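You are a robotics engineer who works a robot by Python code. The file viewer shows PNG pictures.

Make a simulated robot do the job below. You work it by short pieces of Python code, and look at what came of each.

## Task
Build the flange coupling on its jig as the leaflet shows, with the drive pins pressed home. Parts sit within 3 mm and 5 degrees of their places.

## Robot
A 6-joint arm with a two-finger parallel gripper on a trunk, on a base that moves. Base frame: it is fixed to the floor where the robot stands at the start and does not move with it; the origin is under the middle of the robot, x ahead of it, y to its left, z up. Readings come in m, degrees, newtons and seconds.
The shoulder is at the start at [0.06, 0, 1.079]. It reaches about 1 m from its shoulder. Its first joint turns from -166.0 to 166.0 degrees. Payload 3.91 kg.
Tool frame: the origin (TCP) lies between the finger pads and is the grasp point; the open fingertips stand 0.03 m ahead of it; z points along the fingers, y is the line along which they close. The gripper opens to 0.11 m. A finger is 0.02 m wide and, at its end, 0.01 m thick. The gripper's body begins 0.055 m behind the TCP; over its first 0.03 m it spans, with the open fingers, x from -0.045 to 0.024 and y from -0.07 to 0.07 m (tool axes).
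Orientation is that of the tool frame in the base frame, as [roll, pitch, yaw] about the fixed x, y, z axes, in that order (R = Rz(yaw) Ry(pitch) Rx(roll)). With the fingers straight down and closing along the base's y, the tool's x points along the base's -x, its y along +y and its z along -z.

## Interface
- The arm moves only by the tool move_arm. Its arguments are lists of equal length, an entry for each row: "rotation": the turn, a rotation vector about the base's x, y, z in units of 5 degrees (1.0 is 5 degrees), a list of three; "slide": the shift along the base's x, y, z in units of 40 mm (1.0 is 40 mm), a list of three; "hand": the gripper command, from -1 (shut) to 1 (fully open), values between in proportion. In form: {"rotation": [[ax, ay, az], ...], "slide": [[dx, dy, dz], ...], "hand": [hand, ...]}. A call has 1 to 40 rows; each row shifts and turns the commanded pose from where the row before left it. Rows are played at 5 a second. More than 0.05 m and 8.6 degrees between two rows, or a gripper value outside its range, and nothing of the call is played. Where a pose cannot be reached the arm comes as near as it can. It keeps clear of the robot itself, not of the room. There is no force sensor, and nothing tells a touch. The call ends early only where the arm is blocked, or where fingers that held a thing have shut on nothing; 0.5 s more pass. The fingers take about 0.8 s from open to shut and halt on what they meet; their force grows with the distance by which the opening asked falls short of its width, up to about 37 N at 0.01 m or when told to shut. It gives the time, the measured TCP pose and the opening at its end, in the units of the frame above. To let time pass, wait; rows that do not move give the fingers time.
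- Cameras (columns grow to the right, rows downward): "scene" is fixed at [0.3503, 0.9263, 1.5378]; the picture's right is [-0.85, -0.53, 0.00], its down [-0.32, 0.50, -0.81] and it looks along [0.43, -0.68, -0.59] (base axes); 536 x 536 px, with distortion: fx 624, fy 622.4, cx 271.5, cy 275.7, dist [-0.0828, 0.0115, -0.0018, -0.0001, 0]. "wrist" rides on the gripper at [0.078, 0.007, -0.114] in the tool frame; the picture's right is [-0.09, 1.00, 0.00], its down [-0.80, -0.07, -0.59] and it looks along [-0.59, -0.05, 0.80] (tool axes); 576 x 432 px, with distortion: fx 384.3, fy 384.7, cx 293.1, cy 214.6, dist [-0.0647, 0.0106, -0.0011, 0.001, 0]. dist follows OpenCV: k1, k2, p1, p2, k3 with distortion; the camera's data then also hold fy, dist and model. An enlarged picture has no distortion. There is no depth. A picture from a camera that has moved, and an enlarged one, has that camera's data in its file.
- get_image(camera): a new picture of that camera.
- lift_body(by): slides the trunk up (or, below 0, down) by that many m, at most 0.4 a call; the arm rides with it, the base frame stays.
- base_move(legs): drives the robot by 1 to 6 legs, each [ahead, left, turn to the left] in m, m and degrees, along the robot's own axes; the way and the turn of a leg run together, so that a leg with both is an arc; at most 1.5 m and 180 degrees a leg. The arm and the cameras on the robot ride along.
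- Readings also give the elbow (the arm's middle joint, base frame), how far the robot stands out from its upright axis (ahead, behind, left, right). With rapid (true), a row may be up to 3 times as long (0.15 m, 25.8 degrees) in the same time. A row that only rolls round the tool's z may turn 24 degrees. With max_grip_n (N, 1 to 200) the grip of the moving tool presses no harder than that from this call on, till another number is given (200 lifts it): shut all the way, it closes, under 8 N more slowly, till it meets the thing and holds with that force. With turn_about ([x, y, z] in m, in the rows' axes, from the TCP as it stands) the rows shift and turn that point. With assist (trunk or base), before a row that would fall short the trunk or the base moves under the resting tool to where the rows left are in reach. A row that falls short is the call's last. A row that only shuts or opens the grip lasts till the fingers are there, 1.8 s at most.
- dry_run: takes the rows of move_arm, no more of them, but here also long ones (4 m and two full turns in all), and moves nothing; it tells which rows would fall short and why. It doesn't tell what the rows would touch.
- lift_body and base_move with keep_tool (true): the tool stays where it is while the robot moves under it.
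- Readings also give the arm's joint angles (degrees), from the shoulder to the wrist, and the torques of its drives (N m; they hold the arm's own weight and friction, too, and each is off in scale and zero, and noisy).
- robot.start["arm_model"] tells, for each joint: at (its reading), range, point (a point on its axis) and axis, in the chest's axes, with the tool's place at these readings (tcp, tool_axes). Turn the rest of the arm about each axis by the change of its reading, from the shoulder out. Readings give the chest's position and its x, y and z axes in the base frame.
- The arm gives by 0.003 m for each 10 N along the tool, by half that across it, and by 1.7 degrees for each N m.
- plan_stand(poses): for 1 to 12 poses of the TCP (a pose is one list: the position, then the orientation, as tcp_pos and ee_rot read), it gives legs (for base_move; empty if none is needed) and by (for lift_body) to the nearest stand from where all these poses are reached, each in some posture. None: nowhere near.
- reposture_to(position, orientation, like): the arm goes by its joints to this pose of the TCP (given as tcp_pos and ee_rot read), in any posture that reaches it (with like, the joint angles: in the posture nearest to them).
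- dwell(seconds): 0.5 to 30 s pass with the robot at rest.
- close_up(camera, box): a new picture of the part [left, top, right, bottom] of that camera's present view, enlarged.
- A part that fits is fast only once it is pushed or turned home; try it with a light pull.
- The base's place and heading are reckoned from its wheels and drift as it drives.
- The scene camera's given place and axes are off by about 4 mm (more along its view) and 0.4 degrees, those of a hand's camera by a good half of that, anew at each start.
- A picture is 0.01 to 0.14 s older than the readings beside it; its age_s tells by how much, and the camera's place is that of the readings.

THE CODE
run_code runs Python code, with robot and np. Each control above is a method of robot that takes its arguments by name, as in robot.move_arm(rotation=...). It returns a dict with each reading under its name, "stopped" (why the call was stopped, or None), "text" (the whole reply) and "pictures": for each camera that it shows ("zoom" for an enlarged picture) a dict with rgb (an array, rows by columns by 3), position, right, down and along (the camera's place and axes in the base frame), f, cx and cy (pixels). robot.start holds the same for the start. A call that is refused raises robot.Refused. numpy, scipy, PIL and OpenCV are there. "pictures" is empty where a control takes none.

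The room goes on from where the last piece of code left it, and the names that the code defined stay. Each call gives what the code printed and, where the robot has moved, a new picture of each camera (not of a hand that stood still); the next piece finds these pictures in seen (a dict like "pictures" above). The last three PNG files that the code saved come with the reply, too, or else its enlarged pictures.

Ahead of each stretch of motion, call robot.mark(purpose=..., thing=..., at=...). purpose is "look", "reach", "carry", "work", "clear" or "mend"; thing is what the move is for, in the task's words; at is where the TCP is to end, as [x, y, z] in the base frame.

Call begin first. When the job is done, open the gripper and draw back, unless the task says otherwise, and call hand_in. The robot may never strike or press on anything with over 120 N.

Request:
begin()

```text
The code runs in /workdir/runs/start0.
time: 0.0
tcp_pos: [0.4757, -0.1683, 1.1852]
ee_rot: [180.0, 0.0, -180.0]
grip_width: 0.11
joint angles: [13.7, 19.6, 0.0, 80.3, 0.0, 80.1, -13.7]
joint torques: [-0.46, -11.34, 0.23, -11.34, -1.0, 0.05, 0.04]
elbow: [0.1531, -0.0245, 1.5003]
trunk travel left (down, up): [-0.494, 0.046]
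robot x, y, heading: [0.0018, 0.0009, 0.1]
stands out: [0.534, 0.28, 0.28, 0.28]
chest position: [0.0003, -0.0003, 1.0776]
chest axes: [[1.0, 0.0, -0.0007], [0.0, 1.0, 0.0004], [0.0007, -0.0004, 1.0]]
at 0 s; pictures: scene, wrist
```

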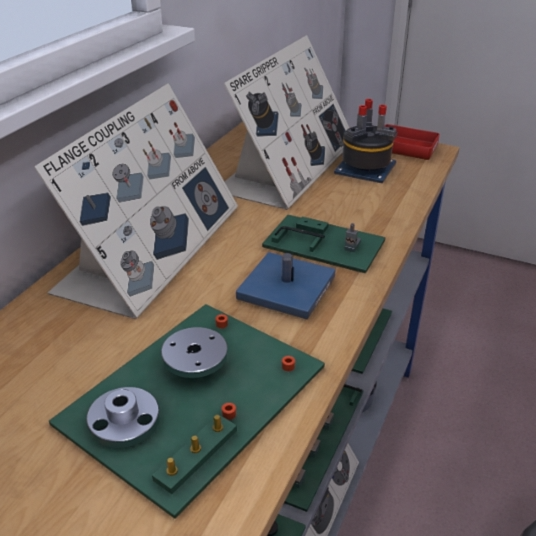

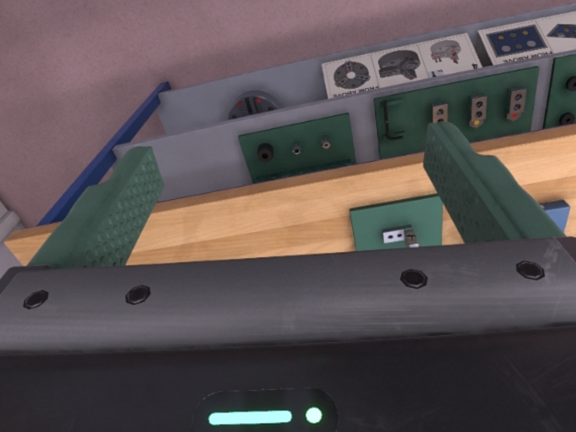

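```python
from PIL import Image
print(robot.start.keys())
print(robot.start['arm_model'])
def zoom(cam, box, name):
    r = robot.close_up(camera=cam, box=box)
    p = r['pictures']['zoom']
    Image.fromarray(p['rgb']).save(name)
    return p
z1 = zoom('scene',[25,75,245,325],'leaf.png')
print({k:(v if k!='rgb' else v.shape) for k,v in z1.items()})
z2 = zoom('scene',[35,130,145,240],'leaf2.png')
z3 = zoom('scene',[115,85,225,195],'leaf3.png')
print({k:(v if k!='rgb' else v.shape) for k,v in robot.start['pictures']['scene'].items()})
print({k:(v if k!='rgb' else v.shape) for k,v in robot.start['pictures']['wrist'].items()})
```

```text
dict_keys(['stopped', 'text', 'time', 'tcp_pos', 'ee_rot', 'grip_width', 'joint angles', 'joint torques', 'elbow', 'trunk travel left (down, up)', 'robot x, y, heading', 'stands out', 'chest position', 'chest axes', 'pictures', 'arm_model'])
{'at': [13.65, 19.61, 0.0, 80.34, 0.0, 80.06, -13.66], 'range': [[-164.0, 164.0], [-84.0, 118.0], [0.0, 0.0], [2.0, 152.0], [-164.0, 164.0], [-115.0, 115.0], [-172.0, 172.0]], 'point': [[0.0594, 0.0003, -0.1798], [0.0592, 0.0004, 0.0002], [0.1012, -0.0098, 0.1217], [0.1534, -0.0224, 0.4221], [0.2553, -0.0472, 0.353], [0.4743, -0.1673, 0.3109], [0.4743, -0.1674, 0.2409]], 'axis': [[0.0007, -0.0004, -1.0], [0.2361, 0.9717, -0.0002], [0.0, 0.0, 0.0], [0.2361, 0.9717, -0.0002], [0.9573, -0.2326, -0.1719], [0.236, 0.9717, -0.0003], [0.0006, -0.0004, -1.0]], 'slides': [False, False, False, False, False, False, False], 'tcp': [0.4744, -0.1674, 0.1059], 'tool_axes': [[-1.0, -0.0001, -0.0006], [-0.0001, 1.0, -0.0004], [0.0006, -0.0004, -1.0]]}
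{'position': array([0.3503, 0.9263, 1.5378]), 'right': array([-0.8452, -0.5345,  0.    ]), 'down': array([-0.3165,  0.5005, -0.8058]), 'along': array([ 0.4307, -0.6811, -0.5922]), 'f': 1310.1, 'cx': 559.8, 'cy': 430.4, 'age_s': 0.053, 'rgb': (536, 536, 3)}
{'position': array([0.3503, 0.9263, 1.5378]), 'right': array([-0.8452, -0.5345,  0.    ]), 'down': array([-0.3165,  0.5005, -0.8058]), 'along': array([ 0.4307, -0.6811, -0.5922]), 'f': 624.0, 'cx': 271.5, 'cy': 275.7, 'fy': 622.4, 'dist': array([-0.0828,  0.0115, -0.0018, -0.0001,  0.    ]), 'model': 'radial', 'age_s': 0.053, 'rgb': (536, 536, 3)}
{'position': array([ 0.3998, -0.1628,  1.2986]), 'right': array([0.088 , 0.9961, 0.0011]), 'down': array([ 0.8017, -0.0715,  0.5935]), 'along': array([ 0.5912, -0.0514, -0.8048]), 'f': 384.3, 'cx': 293.1, 'cy': 214.6, 'fy': 384.7, 'dist': array([-0.0647,  0.0106, -0.0011,  0.001 ,  0.    ]), 'model': 'radial', 'age_s': 0.024, 'rgb': (432, 576, 3)}
at 0 s; pictures: leaf.png, leaf2.png, leaf3.png
```

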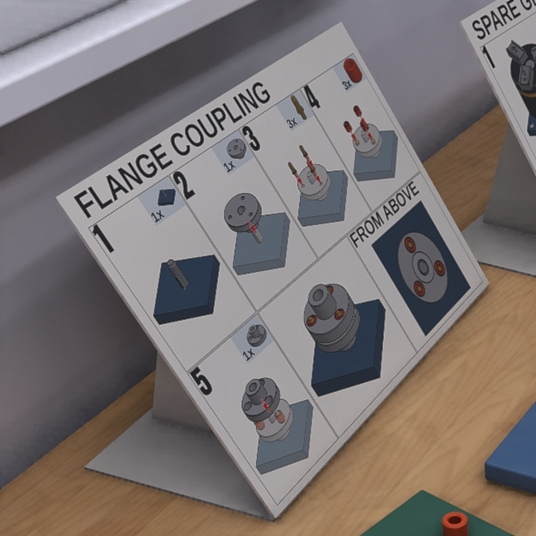

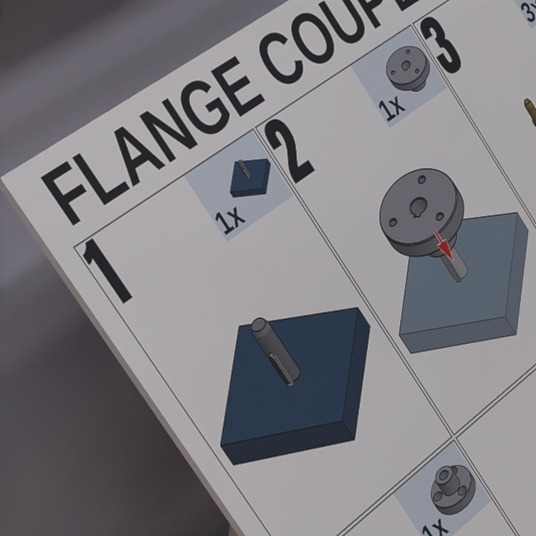

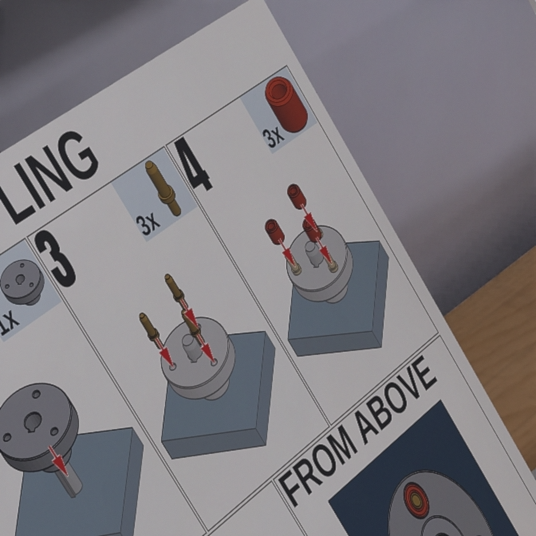

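```python
z4 = zoom('scene',[95,205,195,305],'a.png')
z5 = zoom('scene',[145,160,245,260],'b.png')
z6 = zoom('scene',[40,240,340,540],'c.png')
```

```text
Traceback (most recent call last):
  File "code2", line 3, in <module>
    z6 = zoom('scene',[40,240,340,540],'c.png')
  File "code1", line 5, in zoom
    r = robot.close_up(camera=cam, box=box)
Refused: 540 is not a number from 0 to 536
at 0 s; pictures: a.png, b.png
```

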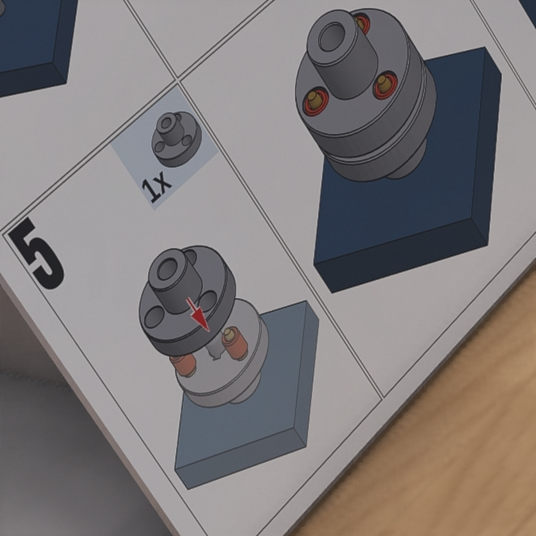

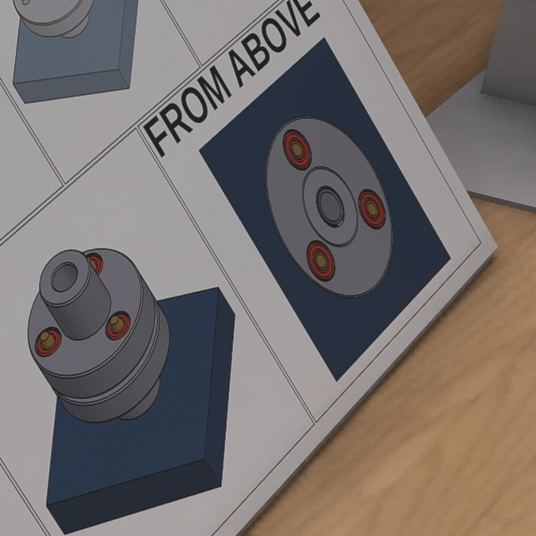

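```python
zj = zoom('scene',[232,225,342,335],'a.png')
zh = zoom('scene',[150,305,240,395],'b.png')
zu = zoom('scene',[78,370,168,460],'c.png')
```

```text
at 0 s; pictures: a.png, b.png, c.png
```

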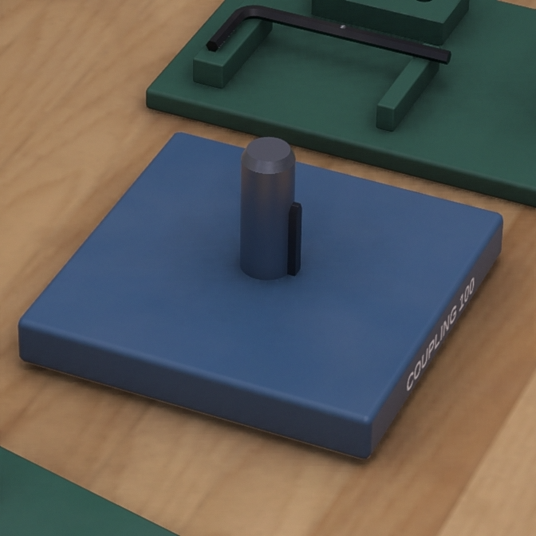

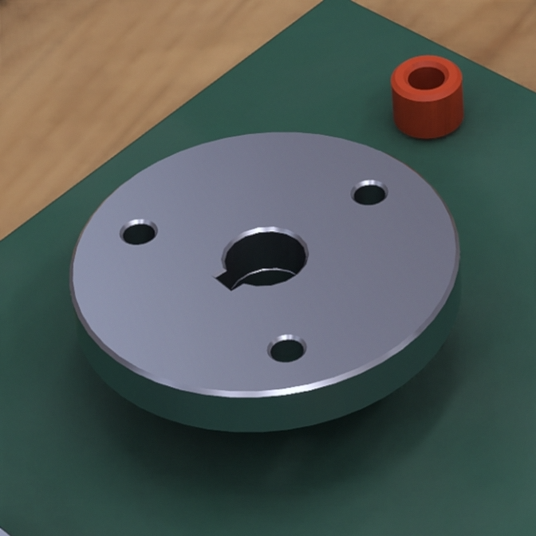

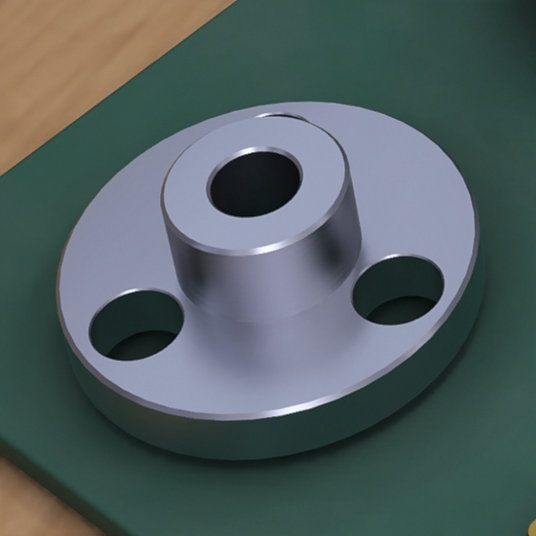

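```python
zp = zoom('scene',[145,395,245,495],'a.png')
zt = zoom('scene',[40,236,340,536],'b.png')
zb = zoom('scene',[210,335,300,425],'c.png')
```

```text
at 0 s; pictures: a.png, b.png, c.png
```

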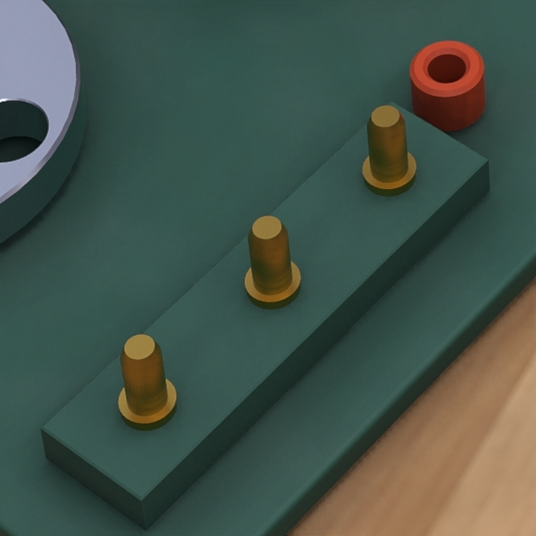

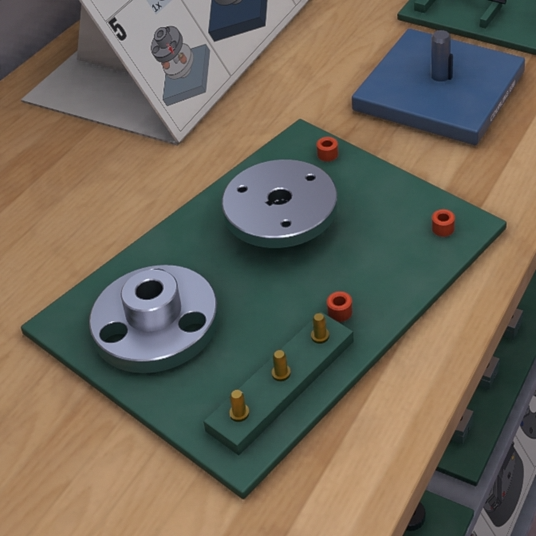

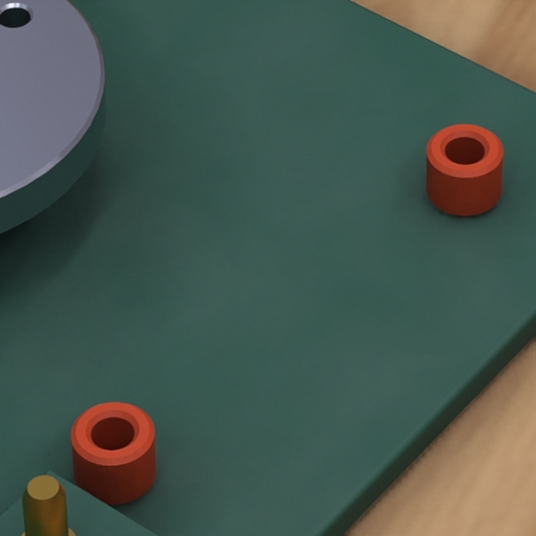

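```python
import cv2
from scipy.spatial.transform import Rotation as Rot
from scipy.optimize import least_squares
def camR(p):
    R=np.array([p['right'],p['down'],p['along']],float)
    u,s,vt=np.linalg.svd(R); return u@vt
def ray(p,u,v):
    K=np.array([[p['f'],0,p['cx']],[0,p.get('fy',p['f']),p['cy']],[0,0,1]],float)
    d=p.get('dist',None)
    if d is None: d=np.zeros(5)
    n=cv2.undistortPoints(np.array([[[u,v]]],float),K,np.array(d,float))[0,0]
    r=camR(p).T@np.array([n[0],n[1],1]); return np.array(p['position'],float), r/np.linalg.norm(r)
def onz(p,u,v,z):
    o,r=ray(p,u,v); return o+r*(z-o[2])/r[2]
def proj(p,P):
    P=np.atleast_2d(np.array(P,float))
    K=np.array([[p['f'],0,p['cx']],[0,p.get('fy',p['f']),p['cy']],[0,0,1]],float)
    d=p.get('dist',None)
    if d is None: d=np.zeros(5)
    Pc=(P-np.array(p['position']))@camR(p).T
    return cv2.projectPoints(Pc,np.zeros(3),np.zeros(3),K,np.array(d,float))[0][:,0]
def tri(obs):
    A=np.zeros((3,3));b=np.zeros(3);rs=[]
    for p,u,v in obs:
        o,r=ray(p,u,v);M=np.eye(3)-np.outer(r,r);A+=M;b+=M@o;rs.append((o,M))
    X=np.linalg.solve(A,b)
    return X,[float(np.linalg.norm(M@(X-o))) for o,M in rs]
np.set_printoptions(precision=4,suppress=True)
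w1=zoom('wrist',[336,150,576,330],'a.png')
s1=zoom('scene',[232,180,402,350],'b.png')
w2=zoom('wrist',[496,180,576,240],'c.png')
print({k:(v if k!='rgb' else v.shape) for k,v in w1.items()})
```

```text
{'position': array([ 0.3998, -0.1628,  1.2986]), 'right': array([0.088 , 0.9961, 0.0011]), 'down': array([ 0.8017, -0.0715,  0.5935]), 'along': array([ 0.5912, -0.0514, -0.8048]), 'f': 882.2, 'cx': -98.7, 'cy': 156.0, 'age_s': 0.024, 'rgb': (435, 576, 3)}
at 0 s; pictures: a.png, b.png, c.png
```

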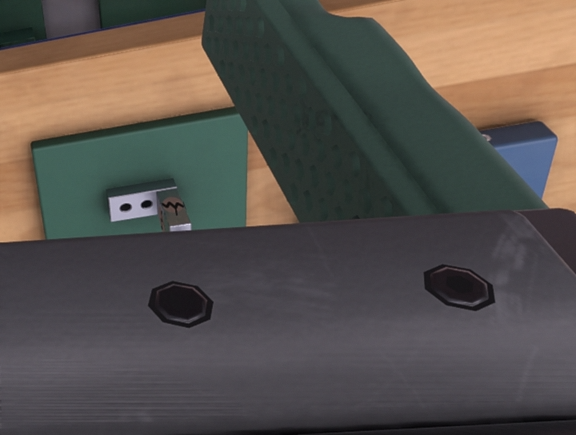

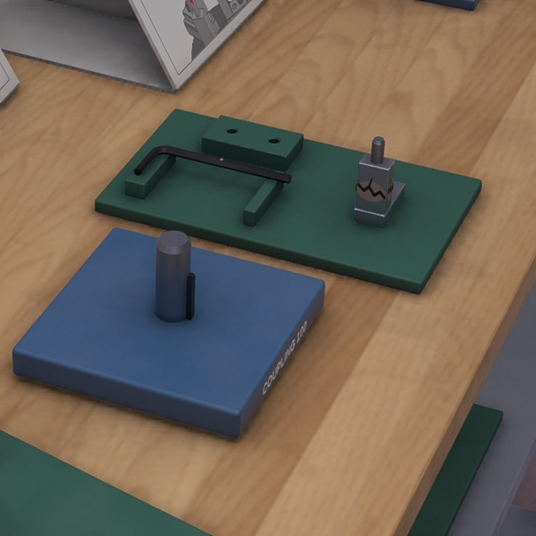

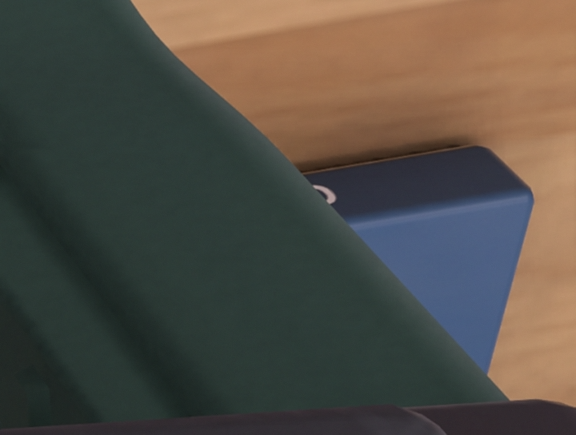

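```python
print(tri([(w1,32,148),(s1,481,180)]))
print(tri([(w1,246,113),(s1,421,286)]))
print(tri([(w2,533,197),(zj,372,421)]))
print(tri([(w2,482,146),(zj,371,460)]))
```

```text
(array([ 0.7305, -0.1087,  0.8463]), [0.002190541534452644, 0.0021905415344522765])
(array([0.7131, 0.0214, 0.8478]), [0.003310820281195528, 0.0033108202811954696])
(array([0.7361, 0.2032, 0.8649]), [0.0035174438516104877, 0.0035174438516102874])
(array([0.7358, 0.2031, 0.847 ]), [0.003369337206957626, 0.0033693372069575765])
at 0 s; pictures: none, as the robot has not moved
```

```python
zT=0.843
print('jig corners')
J=[onz(zj,u,v,zT+0.02) for u,v in [(176,132),(503,213),(372,421),(19,320)]]
for i in range(4): print(J[i],np.linalg.norm(J[i]-J[i-1]), np.degrees(np.arctan2(*(J[i]-J[i-1])[[1,0]])))
Jc=np.mean(J,0);print(Jc, proj(zj,Jc), proj(zj,J[2]-[0,0,0.02]))
for h in [0.03,0.04,0.05,0.055,0.06]: print(h,proj(zj,Jc+[0,0,h]))
print('tray')
T=[onz(zt,u,v,zT+0.006) for u,v in [(300,119),(507,223),(245,492),(22,329)]]
for i in range(4): print(T[i],np.linalg.norm(T[i]-T[i-1]), np.degrees(np.arctan2(*(T[i]-T[i-1])[[1,0]])))
for z in [0.88,0.885,0.89]:
    print('hub',z,onz(zh,265,257,z),np.linalg.norm(onz(zh,70,275,z)-onz(zh,460,250,z)))
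for z in [0.865]:
    print('up',z,onz(zu,268,255,z),np.linalg.norm(onz(zu,56,295,z)-onz(zu,479,230,z)))
print('pins',[onz(zp,u,v,0.866) for u,v in [(147,399),(272,281),(389,170)]])
print('bush',onz(zb,113,433,0.864),onz(zb,465,150,0.864),onz(zh,426,77,0.864))
print('edge',onz(s1,536,262,zT),onz(s1,395,536,zT))
```

```text
jig corners
[0.8877 0.0887 0.863 ] 0.13450531194744705 -82.61435252603779
[0.7524 0.0684 0.863 ] 0.13681735882154358 -171.4501558193266
[0.7332 0.2035 0.863 ] 0.13651897924825884 98.08147277314272
[0.8704 0.2221 0.863 ] 0.13844919833126876 7.706875533814224
[0.8109 0.1457 0.863 ] [[267.2434 266.2312]] [[370.0093 464.7256]]
0.03 [[268.4393 200.7222]]
0.04 [[268.8465 178.4182]]
0.05 [[269.2581 155.8741]]
0.055 [[269.4656 144.5107]]
0.06 [[269.6742 133.0859]]
tray
[0.9034 0.2671 0.849 ] 0.337716253096427 -94.48548049502779
[0.6556 0.2866 0.849 ] 0.24855435413772434 175.5086994897758
[0.6839 0.6206 0.849 ] 0.3351690234157058 85.17138910128554
[0.9298 0.6038 0.849 ] 0.24656007973988267 -3.8980138195696346
hub 0.88 [0.8279 0.3935 0.88  ] 0.10105532273951541
hub 0.885 [0.8243 0.3976 0.885 ] 0.10028719167582188
hub 0.89 [0.8206 0.4016 0.89  ] 0.0995190606121285
up 0.865 [0.8414 0.5424 0.865 ] 0.10042729753519562
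pins [array([0.7211, 0.5798, 0.866 ]), array([0.717 , 0.5354, 0.866 ]), array([0.7131, 0.4907, 0.866 ])]
bush [0.7218 0.4525 0.864 ] [0.7002 0.3242 0.864 ] [0.8469 0.2973 0.864 ]
edge [ 0.6627 -0.0433  0.843 ] [0.6282 0.2256 0.843 ]
at 0 s; pictures: none, as the robot has not moved
```

```python
w0=robot.start['pictures']['wrist']; s0=robot.start['pictures']['scene']
print('leg foot',onz(w0,165,85,0),'edge',onz(w0,165,202,zT),onz(w0,570,130,zT), 'scene foot',onz(s0,409,378,0))
print('shelf',tri([(w0,113,146),(s0,431,259)]),tri([(w0,158,92),(s0,414,350)]))
c=onz(zh,265,257,0.888);k=onz(zh,224,284,0.888);print('keyway',np.degrees(np.arctan2(k[1]-c[1],k[0]-c[0])))
for u,v in [(138,232),(369,192),(286,348)]:
    k=onz(zh,u,v,0.888);print(np.degrees(np.arctan2(k[1]-c[1],k[0]-c[0])),np.linalg.norm(k-c))
poses=[[0.822,0.40,0.89,180,0,120],[0.811,0.146,0.90,180,0,-140],[0.841,0.542,0.89,180,0,180],[0.841,0.542,1.0,180,0,180],[0.72,0.58,0.89,180,0,180],[0.70,0.324,0.88,180,0,180],[0.847,0.297,0.88,180,0,180],[0.847,0.146,1.0,180,0,180]]
print(robot.plan_stand(poses=poses))
Image.fromarray(s0['rgb']).resize((1072,1072),Image.LANCZOS).save('a.png')
```

```text
leg foot [ 0.7704 -0.6319  0.    ] edge [ 0.6955 -0.3748  0.843 ] [0.6303 0.1802 0.843 ] scene foot [ 0.7545 -0.5926  0.    ]
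shelf (array([ 0.7652, -0.6274,  0.4723]), [0.00036647870938698784, 0.00036647870938717937]) (array([ 0.7627, -0.6241,  0.1009]), [0.0014289791693390262, 0.0014289791693391832])
keyway 79.0013272217428
16.73428907306445 0.03522888409913058
-102.64942944654719 0.03520641581163419
136.79907543278708 0.034279085528767156
{'stopped': None, 'text': 'legs: [[0.3, 0.15, 0.0]]\nby: 0.0', 'legs': [[0.3, 0.15, 0.0]], 'by': 0.0, 'pictures': {}}
at 0 s; pictures: scene, wrist, a.png
```

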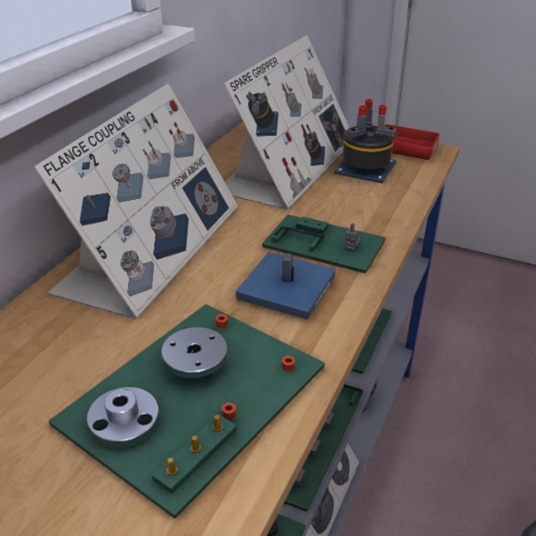

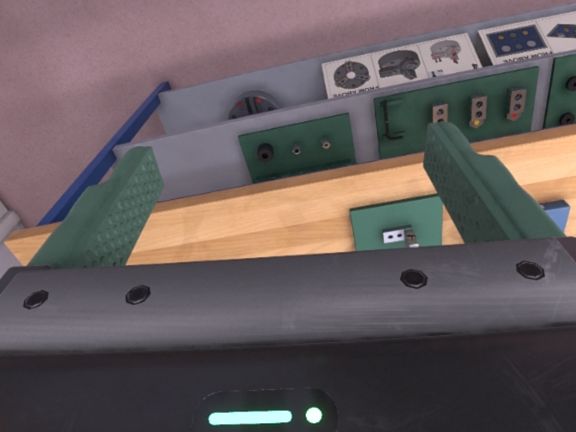

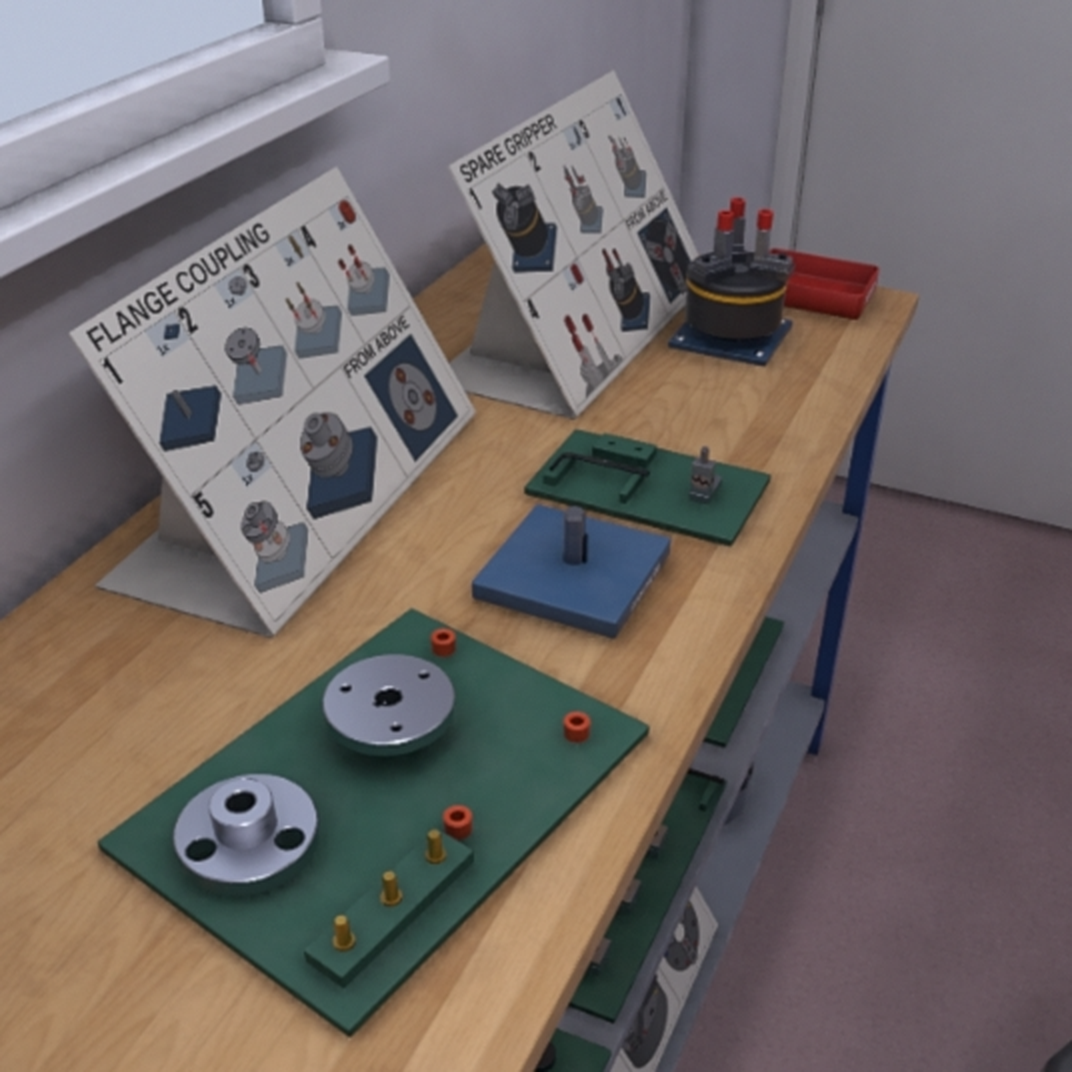

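```python
def zat(cam,P,size=None,n=3,base=None):
    # enlarged picture centred on world point P, n frames averaged
    if base is None: base=robot.get_image(camera=cam)['pictures'][cam]
    H,W=base['rgb'].shape[:2]
    u,v=proj(base,P)[0]
    w=size or W/6; h=w*H/W
    l=float(np.clip(u-w/2,0,W-w)); t=float(np.clip(v-h/2,0,H-h))
    box=[int(round(l)),int(round(t)),int(round(l+w)),int(round(t+h))]
    acc=[]
    for i in range(n):
        r=robot.close_up(camera=cam,box=box);p=r['pictures']['zoom'];acc.append(p['rgb'].astype(np.float32))
    p=dict(p);p['rgb']=np.mean(acc,0);p['cam']=cam
    return p
def save(p,name,s=1):
    im=Image.fromarray(np.clip(p['rgb'],0,255).astype(np.uint8))
    if s!=1: im=im.resize((int(im.width*s),int(im.height*s)),Image.BICUBIC)
    im.save(name)
S={}
for k,P in dict(jig=[0.811,0.146,0.875],hub=[0.822,0.40,0.882],up=[0.8414,0.5424,0.868],pins=[0.717,0.5354,0.87],b0=[0.7218,0.4525,0.86],b1=[0.7002,0.3242,0.86],b2=[0.8469,0.2973,0.86]).items():
    S[k]=zat('scene',P,size=108 if k=='jig' else 90)
robot.mark(purpose='reach',thing='lower flange hub',at=[0.696,0.102,1.185])
r=robot.base_move(legs=[[0.22,0.27,0]])
print(r['text'])
last=r
```

```text
time: 2.5
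tcp_pos: [0.7, 0.1079, 1.1851]
ee_rot: [180.0, -0.1, -179.9]
grip_width: 0.11
joint angles: [13.7, 19.6, 0.0, 80.3, 0.0, 80.1, -13.7]
joint torques: [0.1, -11.24, 0.42, -12.24, -1.03, -0.05, -0.04]
elbow: [0.3771, 0.2521, 1.5017]
trunk travel left (down, up): [-0.494, 0.046]
robot x, y, heading: [0.2202, 0.2736, -0.3]
stands out: [0.534, 0.28, 0.28, 0.28]
chest position: [0.2242, 0.2756, 1.0784]
chest axes: [[1.0, 0.0013, -0.0008], [-0.0013, 1.0, 0.0004], [0.0008, -0.0004, 1.0]]
at 3 s; pictures: scene, wrist, 043_zoom.png, 044_zoom.png, 045_zoom.png
```

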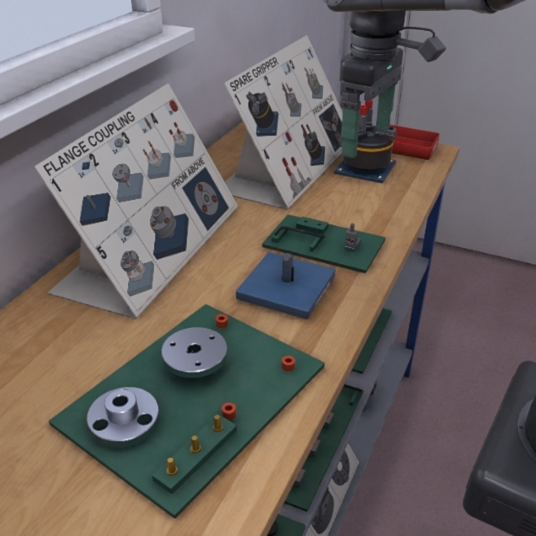

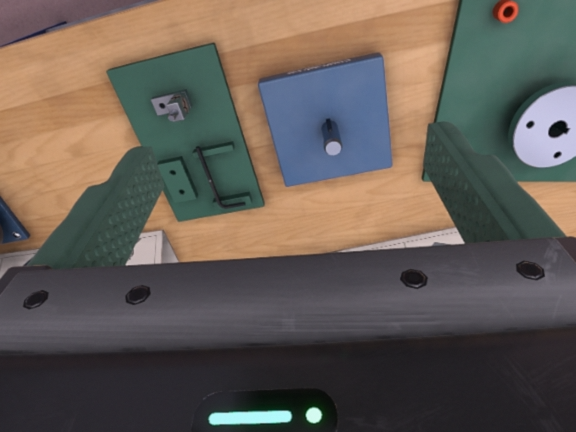

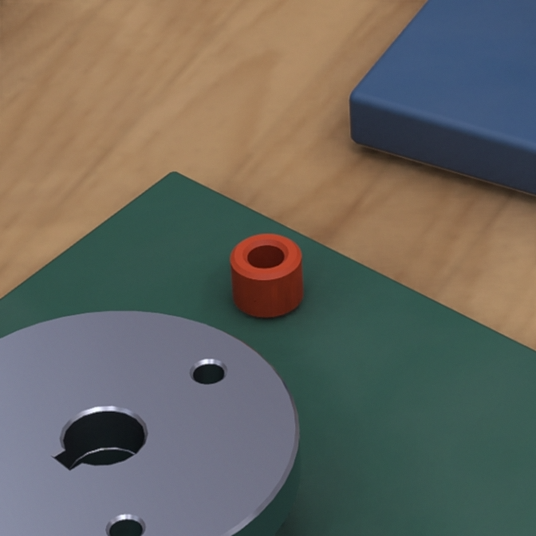

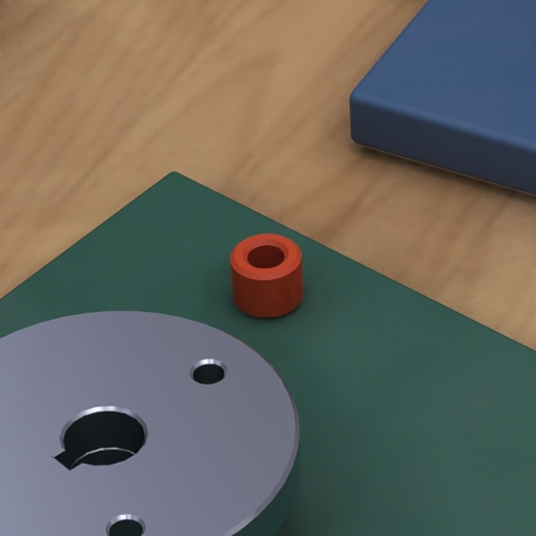

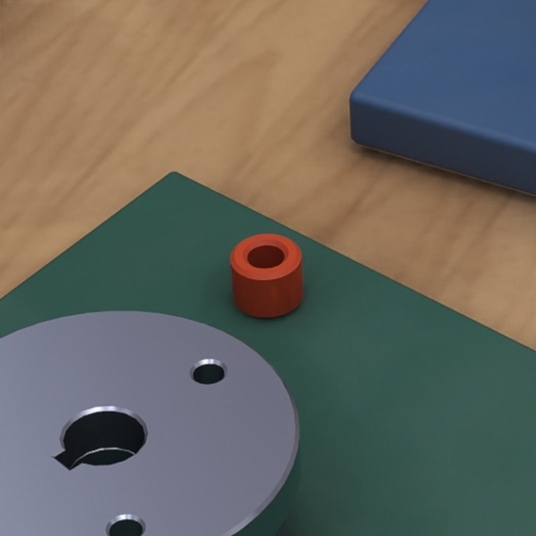

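```python
def toolR(r): return Rot.from_euler('xyz',r['ee_rot'],degrees=True).as_matrix()
def mount(r,p):
    R=toolR(r); return R.T@(p['position']-np.array(r['tcp_pos'])), camR(p)@R
g=robot.get_image(camera='wrist'); print(g.keys()); print(g['text'])
print(mount(robot.start,w0)); print(mount(last,g['pictures']['wrist']))
print(last['tcp_pos'],last['ee_rot'],repr(g['pictures']['wrist']['position'].tolist()),g['pictures']['wrist']['right'].tolist())
print(seen['scene']['position'],seen['scene']['along'])
A={'r':last,'full':g['pictures']['wrist']}
A['jig']=zat('wrist',[0.811,0.146,0.885]); A['jigw']=zat('wrist',[0.805,0.146,0.863],size=200)
A['hub']=zat('wrist',[0.822,0.40,0.885],size=130); A['b1']=zat('wrist',[0.7002,0.3242,0.86])
A['grip']=zat('scene',np.array(last['tcp_pos'])+[0,0,0.01])
save(A['jig'],'a.png');save(A['hub'],'b.png');save(A['grip'],'c.png')
```

```text
dict_keys(['stopped', 'text', 'taken', 'pictures'])
taken
(array([ 0.0759,  0.0055, -0.1134]), array([[-0.088 ,  0.9961, -0.0011],
       [-0.8017, -0.0715, -0.5935],
       [-0.5912, -0.0514,  0.8049]]))
(array([ 0.0774,  0.0065, -0.1142]), array([[-0.0888,  0.996 ,  0.0006],
       [-0.8012, -0.0711, -0.5941],
       [-0.5917, -0.0532,  0.8044]]))
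[0.7, 0.1079, 1.1851] [180.0, -0.1, -179.9] [0.6228, 0.1143, 1.2994] [0.0871, 0.9962, -0.0007]
[0.3503 0.9263 1.5378] [ 0.4307 -0.6811 -0.5922]
at 3 s; pictures: a.png, b.png, c.png
```

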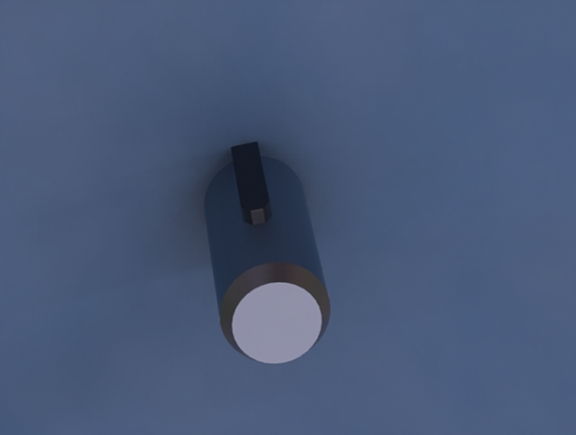

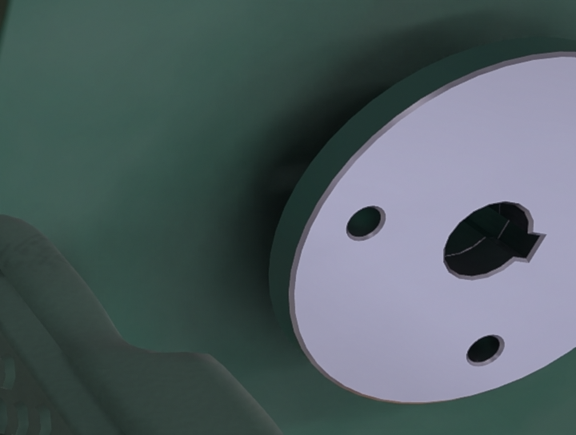

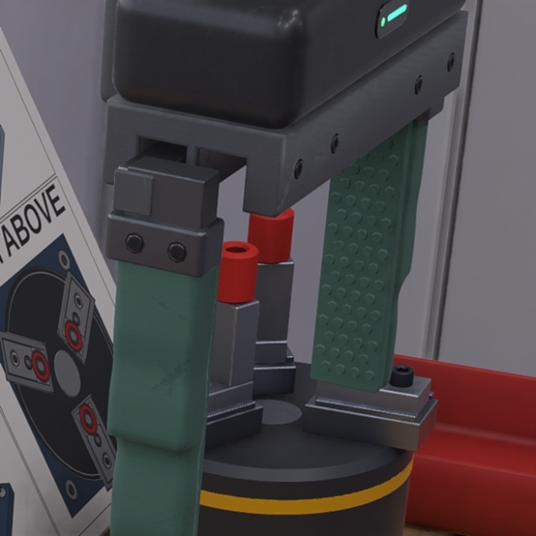

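```python
from scipy.ndimage import map_coordinates, gaussian_filter
def onzv(p,uv,z):
    uv=np.atleast_2d(uv)
    n=np.c_[(uv[:,0]-p['cx'])/p['f'],(uv[:,1]-p['cy'])/p['f'],np.ones(len(uv))]@camR(p)
    o=np.array(p['position']);return o+n*((z-o[2])/n[:,2:3])
def circ(c,r,a): return np.c_[c[0]+r*np.cos(a),c[1]+r*np.sin(a),np.full(len(a),c[2])]
def chan(p,ch):
    im=np.asarray(p['rgb'],float)
    if ch=='lum': g=im.mean(2)
    elif ch=='red': g=im[...,0]-im[...,1]
    elif ch=='yel': g=im[...,0]-im[...,2]
    elif ch=='blue': g=im[...,2]-im[...,0]
    elif ch=='R': g=im[...,0]
    elif ch=='G': g=im[...,1]
    elif ch=='B': g=im[...,2]
    elif ch=='grn': g=im[...,1]-im[...,0]
    return gaussian_filter(g,0.8)
def edges(g,uv,nrm,win,pol):
    t=np.arange(-win,win+.01,0.25)
    P=uv[:,None,:]+t[None,:,None]*nrm[:,None,:]
    v=map_coordinates(g,[P[...,1],P[...,0]],order=3,mode='nearest')
    d=np.gradient(v,axis=1)*4; d=np.abs(d) if pol==0 else -pol*d
    i=d.argmax(1);s=d.max(1)
    E=uv+t[i][:,None]*nrm
    ok=(i>0)&(i<len(t)-1)&(E[:,0]>2)&(E[:,1]>2)&(E[:,0]<g.shape[1]-3)&(E[:,1]<g.shape[0]-3)
    return E,s,ok
def fitc(p,c,r,pol=1,wins=(8,3,2),arc=None,ch='lum',fixr=False,thr=1.0):
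    # pol=1: inside brighter. arc: (from,to) degrees, 0 = towards the camera
    g=chan(p,ch);c=np.array(c,float)
    a0=np.arctan2(p['position'][1]-c[1],p['position'][0]-c[0])
    arcs=[(0,358)] if arc is None else (arc if isinstance(arc,list) else [arc])
    a=a0+np.radians(np.concatenate([np.arange(x,y+.1,2) for x,y in arcs]))
    for w in wins:
        uv=proj(p,circ(c,r,a));tn=proj(p,circ(c,r,a+1e-3))-uv
        n=np.c_[tn[:,1],-tn[:,0]];n/=np.linalg.norm(n,axis=1)[:,None]
        n*=np.sign(((uv-proj(p,c))*n).sum(1))[:,None]
        E,s,ok=edges(g,uv,n,w,pol);ok&=s>max(thr,0.25*np.percentile(s[ok],75))
        X=onzv(p,E[ok],c[2]);sc=p['f']/np.linalg.norm(c-p['position'])
        f=lambda q:(np.hypot(X[:,0]-q[0],X[:,1]-q[1])-(r if fixr else q[2]))*sc
        q=least_squares(f,[c[0],c[1]]+([] if fixr else [r]),loss='cauchy',f_scale=max(0.5,w/5),x_scale=1e-3).x
        res=f(q);c[:2]=q[:2]
        if not fixr:r=q[2]
    return dict(c=c,r=r,uv=proj(p,c)[0],E=E[ok],med=float(np.median(abs(res))),n=int(ok.sum()),p=p)
def show(p,fits,name,s=2,extra=[],crop=None):
    im=np.clip(p['rgb'],0,255).astype(np.uint8)
    im=cv2.resize(im,None,fx=s,fy=s,interpolation=cv2.INTER_CUBIC)
    def dots(uv,col):
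        for u,v in uv:
            x,y=int(round((u+.5)*s-.5)),int(round((v+.5)*s-.5))
            if 0<=x<im.shape[1] and 0<=y<im.shape[0]: cv2.circle(im,(x,y),1,col,-1)
    for f in fits:
        dots(proj(p,circ(f['c'],f['r'],np.radians(np.arange(0,360,6)))),(0,255,0));dots([proj(p,f['c'])[0]],(255,0,255))
    for P in extra: dots(proj(p,P),(255,255,0))
    if crop is not None: im=im[crop[1]*s:crop[3]*s,crop[0]*s:crop[2]*s]
    Image.fromarray(im).save(name)
def pf(n,f): print(n,f['c'],'r %.2f med %.2f n %d'%(f['r']*1e3,f['med'],f['n']),f['uv'])
print(tri([(A['jig'],277,322),(zj,268,148)]))
print(tri([(A['hub'],365,223),(zh,369,192)]))
print(tri([(A['hub'],485,350),(zh,138,232)]))
save(S['hub'],'a.png',2);save(S['jig'],'b.png',2);save(A['jigw'],'c.png',2)
```

```text
(array([0.8162, 0.1413, 0.9135]), [0.0022091663849996704, 0.0022091663849994354])
(array([0.8146, 0.3685, 0.8922]), [0.0026780505466127394, 0.002678050546612727])
(array([0.8561, 0.4128, 0.8926]), [0.0030988146371138943, 0.0030988146371140578])
at 3 s; pictures: a.png, b.png, c.png
```

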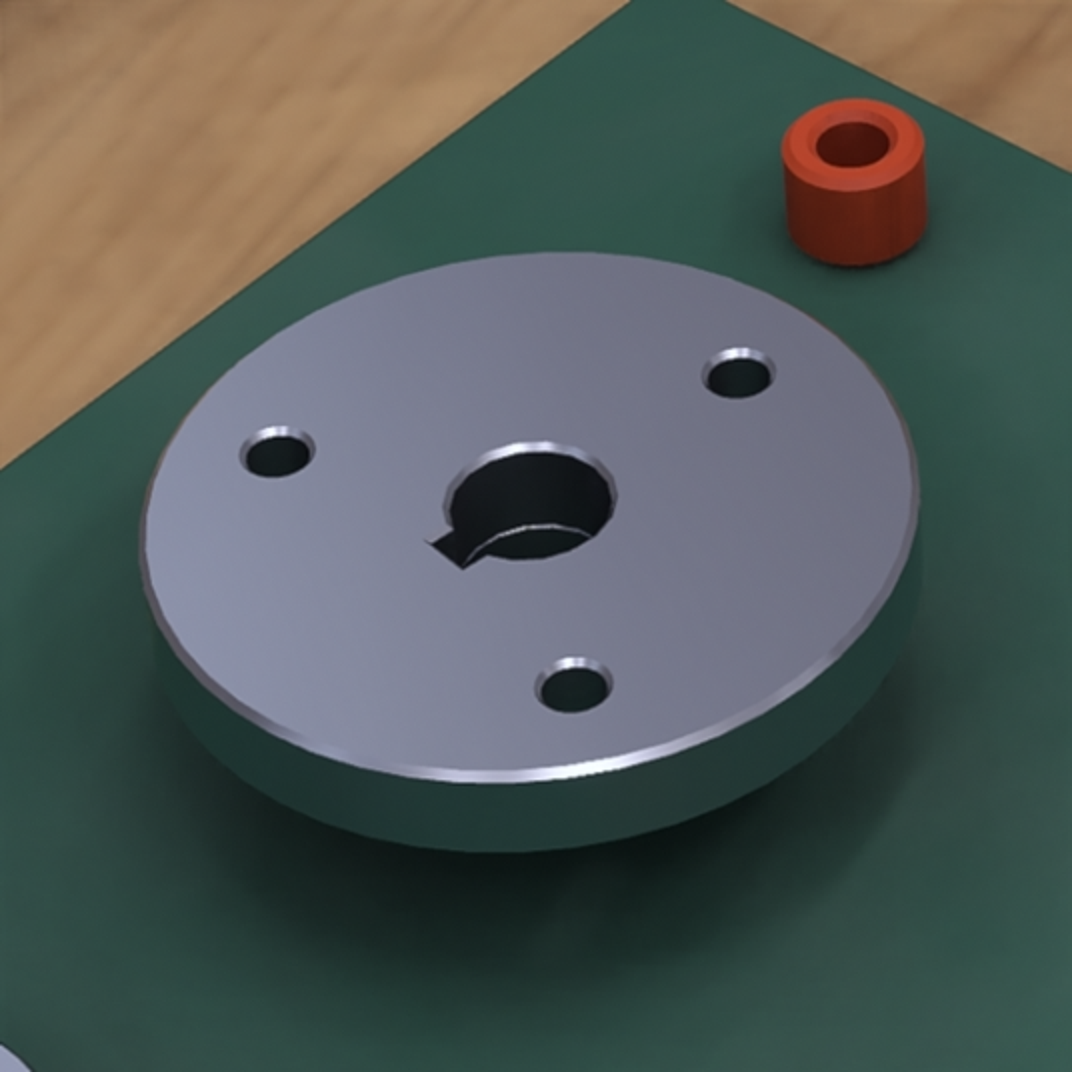

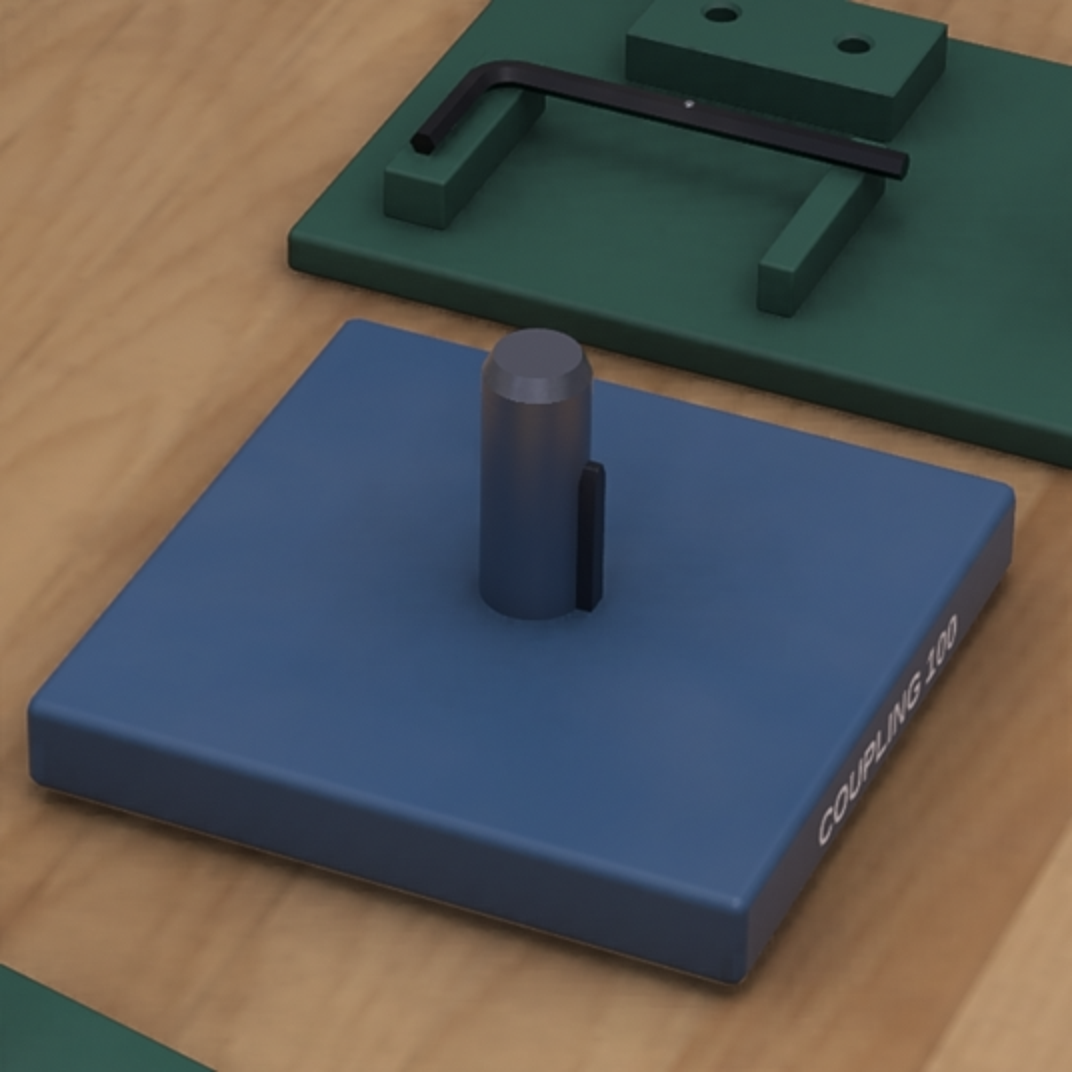

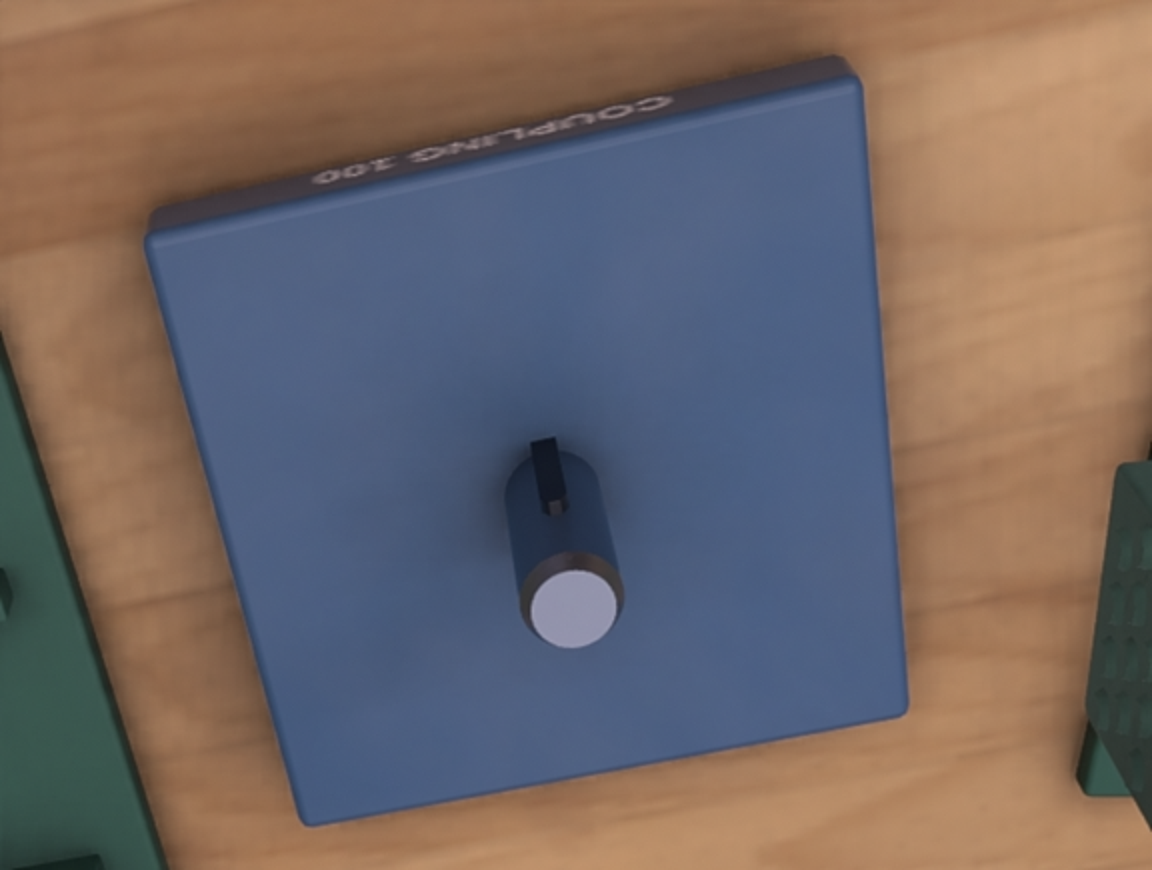

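```python
R0=np.diag([-1.,1,-1])
def Rpsi(psi): return Rot.from_euler('z',psi,degrees=True).as_matrix()@R0
cmd=dict(p=np.array([0.7001,0.1077,1.1852]),R=Rpsi(0),w=0.11)
log=[]
def hand(w): return float(np.clip(w/0.055-1,-1,1))
def plan(pts,R=None,w=None,v=0.04,blend=0.03,rspan=(0,1),wspan=(0,1),nmin=2,acc=0.012):
    P=[cmd['p']]+[np.array(q,float) for q in pts]
    D=[P[0]]
    for i in range(1,len(P)-1):
        a,b,c=P[i-1:i+2];la,lc=np.linalg.norm(a-b),np.linalg.norm(c-b)
        bl=blend[i-1] if isinstance(blend,list) else blend
        b1,b2=bl if isinstance(bl,tuple) else (bl,bl)
        s=b+(a-b)/la*min(b1,la*(0.5 if i>1 else 1));e=b+(c-b)/lc*min(b2,lc*(0.5 if i<len(P)-2 else 1))
        D+=[(1-t)**2*s+2*t*(1-t)*b+t*t*e for t in np.linspace(0,1,20)]
    D=np.array(D+[P[-1]]);sl=np.r_[0,np.cumsum(np.linalg.norm(np.diff(D,axis=0),axis=1))];L=sl[-1]
    rv=np.zeros(3) if R is None else Rot.from_matrix(R@cmd['R'].T).as_rotvec()
    w1=cmd['w'] if w is None else w
    for n in range(nmin,41):
        t=(np.arange(n)+.5)/n;vel=np.minimum(1,np.minimum(t,1-t)/0.3)+0.03;u=np.r_[0,np.cumsum(vel)]/vel.sum()
        X=np.c_[[np.interp(u*L,sl,D[:,k]) for k in range(3)]].T
        ur=np.clip((u-rspan[0])/(rspan[1]-rspan[0]),0,1);uw=np.clip((u-wspan[0])/(wspan[1]-wspan[0]),0,1)
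        st=np.diff(u)*L
        if st.max()<=v and np.abs(np.diff(np.r_[0,st,0])).max()<=acc and np.degrees(np.linalg.norm(rv))*np.diff(ur).max()<=8.4: break
    rows=dict(rotation=(np.diff(ur)[:,None]*np.degrees(rv)/5).tolist(),slide=(np.diff(X,axis=0)/0.04).tolist(),hand=[hand(cmd['w']+(w1-cmd['w'])*x) for x in uw[1:]])
    return rows,dict(p=P[-1].copy(),R=cmd['R'] if R is None else R,w=w1)
def play(rows,new,**kw):
    global last
    r=robot.move_arm(**rows,**kw);cmd.update(new);last=r
    log.append((dict(cmd),{k:v for k,v in r.items() if k!='pictures'},{k:v for k,v in r['pictures'].get('wrist',{}).items() if k!='rgb'}))
    print('t',r['time'],'stop',r['stopped'],'cmd',cmd['p'],'meas-cmd mm',(np.array(r['tcp_pos'])-cmd['p'])*1e3,'rot',Rot.from_matrix(toolR(r)@cmd['R'].T).as_rotvec(degrees=True).round(2),'grip',r['grip_width'],'tq',r['joint torques'])
    if r['stopped']: print(r['text'])
    return r
def go(pts,R=None,w=None,max_grip_n=None,**kw):
    rows,new=plan(pts,R,w,**kw)
    return play(rows,new,**({} if max_grip_n is None else dict(max_grip_n=max_grip_n)))
def grip(w,**kw):
    return play(dict(rotation=[[0,0,0]],slide=[[0,0,0]],hand=[hand(w)]),dict(w=w),**kw)
rows,new=plan([[0.823,0.402,1.02],[0.823,0.402,0.955]],Rpsi(-50),blend=0.06,rspan=(0,0.9))
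print(len(rows['hand']),robot.dry_run(**rows)['text'])
robot.mark(purpose='reach',thing='lower flange hub',at=[0.823,0.402,0.955])
r=play(rows,new);print(r['text'])
```

```text
15 every row is in reach
t 6.4 stop None cmd [0.823 0.402 0.955] meas-cmd mm [-2.5  1.2 -1.4] rot [-0.   0.   0.1] grip 0.11 tq [-0.19, -18.19, 0.74, -9.02, -0.84, -0.04, -0.14]
time: 6.4
tcp_pos: [0.8205, 0.4032, 0.9536]
ee_rot: [-180.0, 0.0, 130.1]
grip_width: 0.11
joint angles: [-20.0, 47.2, 0.0, 78.0, 0.1, 54.7, 69.9]
joint torques: [-0.19, -18.19, 0.74, -9.02, -0.84, -0.04, -0.14]
elbow: [0.5491, 0.3704, 1.4072]
joints allow a turn about the tool's z of: [100.0, -240.0]
trunk travel left (down, up): [-0.494, 0.046]
robot x, y, heading: [0.2203, 0.2737, -0.3]
stands out: [0.658, 0.28, 0.28, 0.28]
chest position: [0.2243, 0.2763, 1.0797]
chest axes: [[1.0, 0.0013, -0.0014], [-0.0013, 1.0, -0.0006], [0.0014, 0.0006, 1.0]]
at 6 s; pictures: scene, wrist
```

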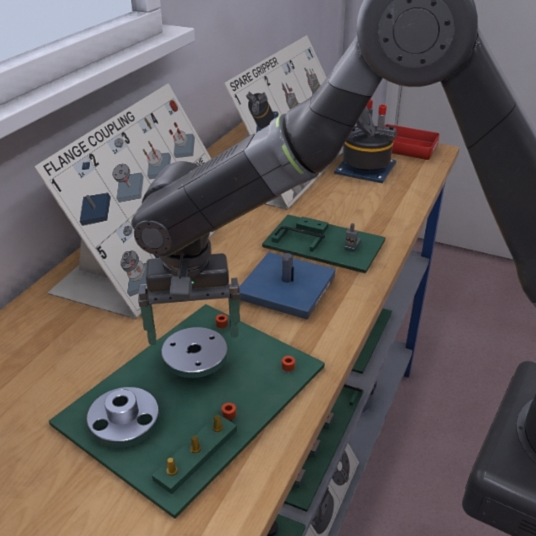

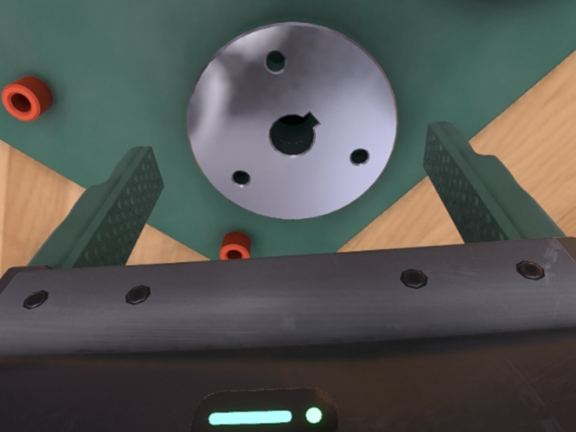

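```python
B={'r':last,'cmd':dict(cmd),'full':seen['wrist']}
print(mount(last,seen['wrist']), seen['wrist']['position'])
def zpx(cam,u,v,size=None,n=2):
    b=robot.get_image(camera=cam)['pictures'][cam];o,d=ray(b,u,v);return zat(cam,o+0.3*d,size,n,b)
B['hub']=zpx('wrist',293,120,290);B['b1']=zpx('wrist',30,100);B['b2']=zpx('wrist',235,248)
B['fl']=zpx('wrist',140,175);B['fr']=zpx('wrist',445,150)
B['sg']=zpx('scene',190,325,130)
save(B['hub'],'a.png',2);save(B['sg'],'b.png',2)
Image.fromarray(np.hstack([B['fl']['rgb'],B['fr']['rgb']]).astype(np.uint8)).save('c.png')
```

```text
(array([ 0.076 ,  0.0073, -0.1143]), array([[-0.0885,  0.9961, -0.0006],
       [-0.8022, -0.0717, -0.5927],
       [-0.5904, -0.052 ,  0.8054]])) [0.7771 0.466  1.0679]
at 6 s; pictures: a.png, b.png, c.png
```

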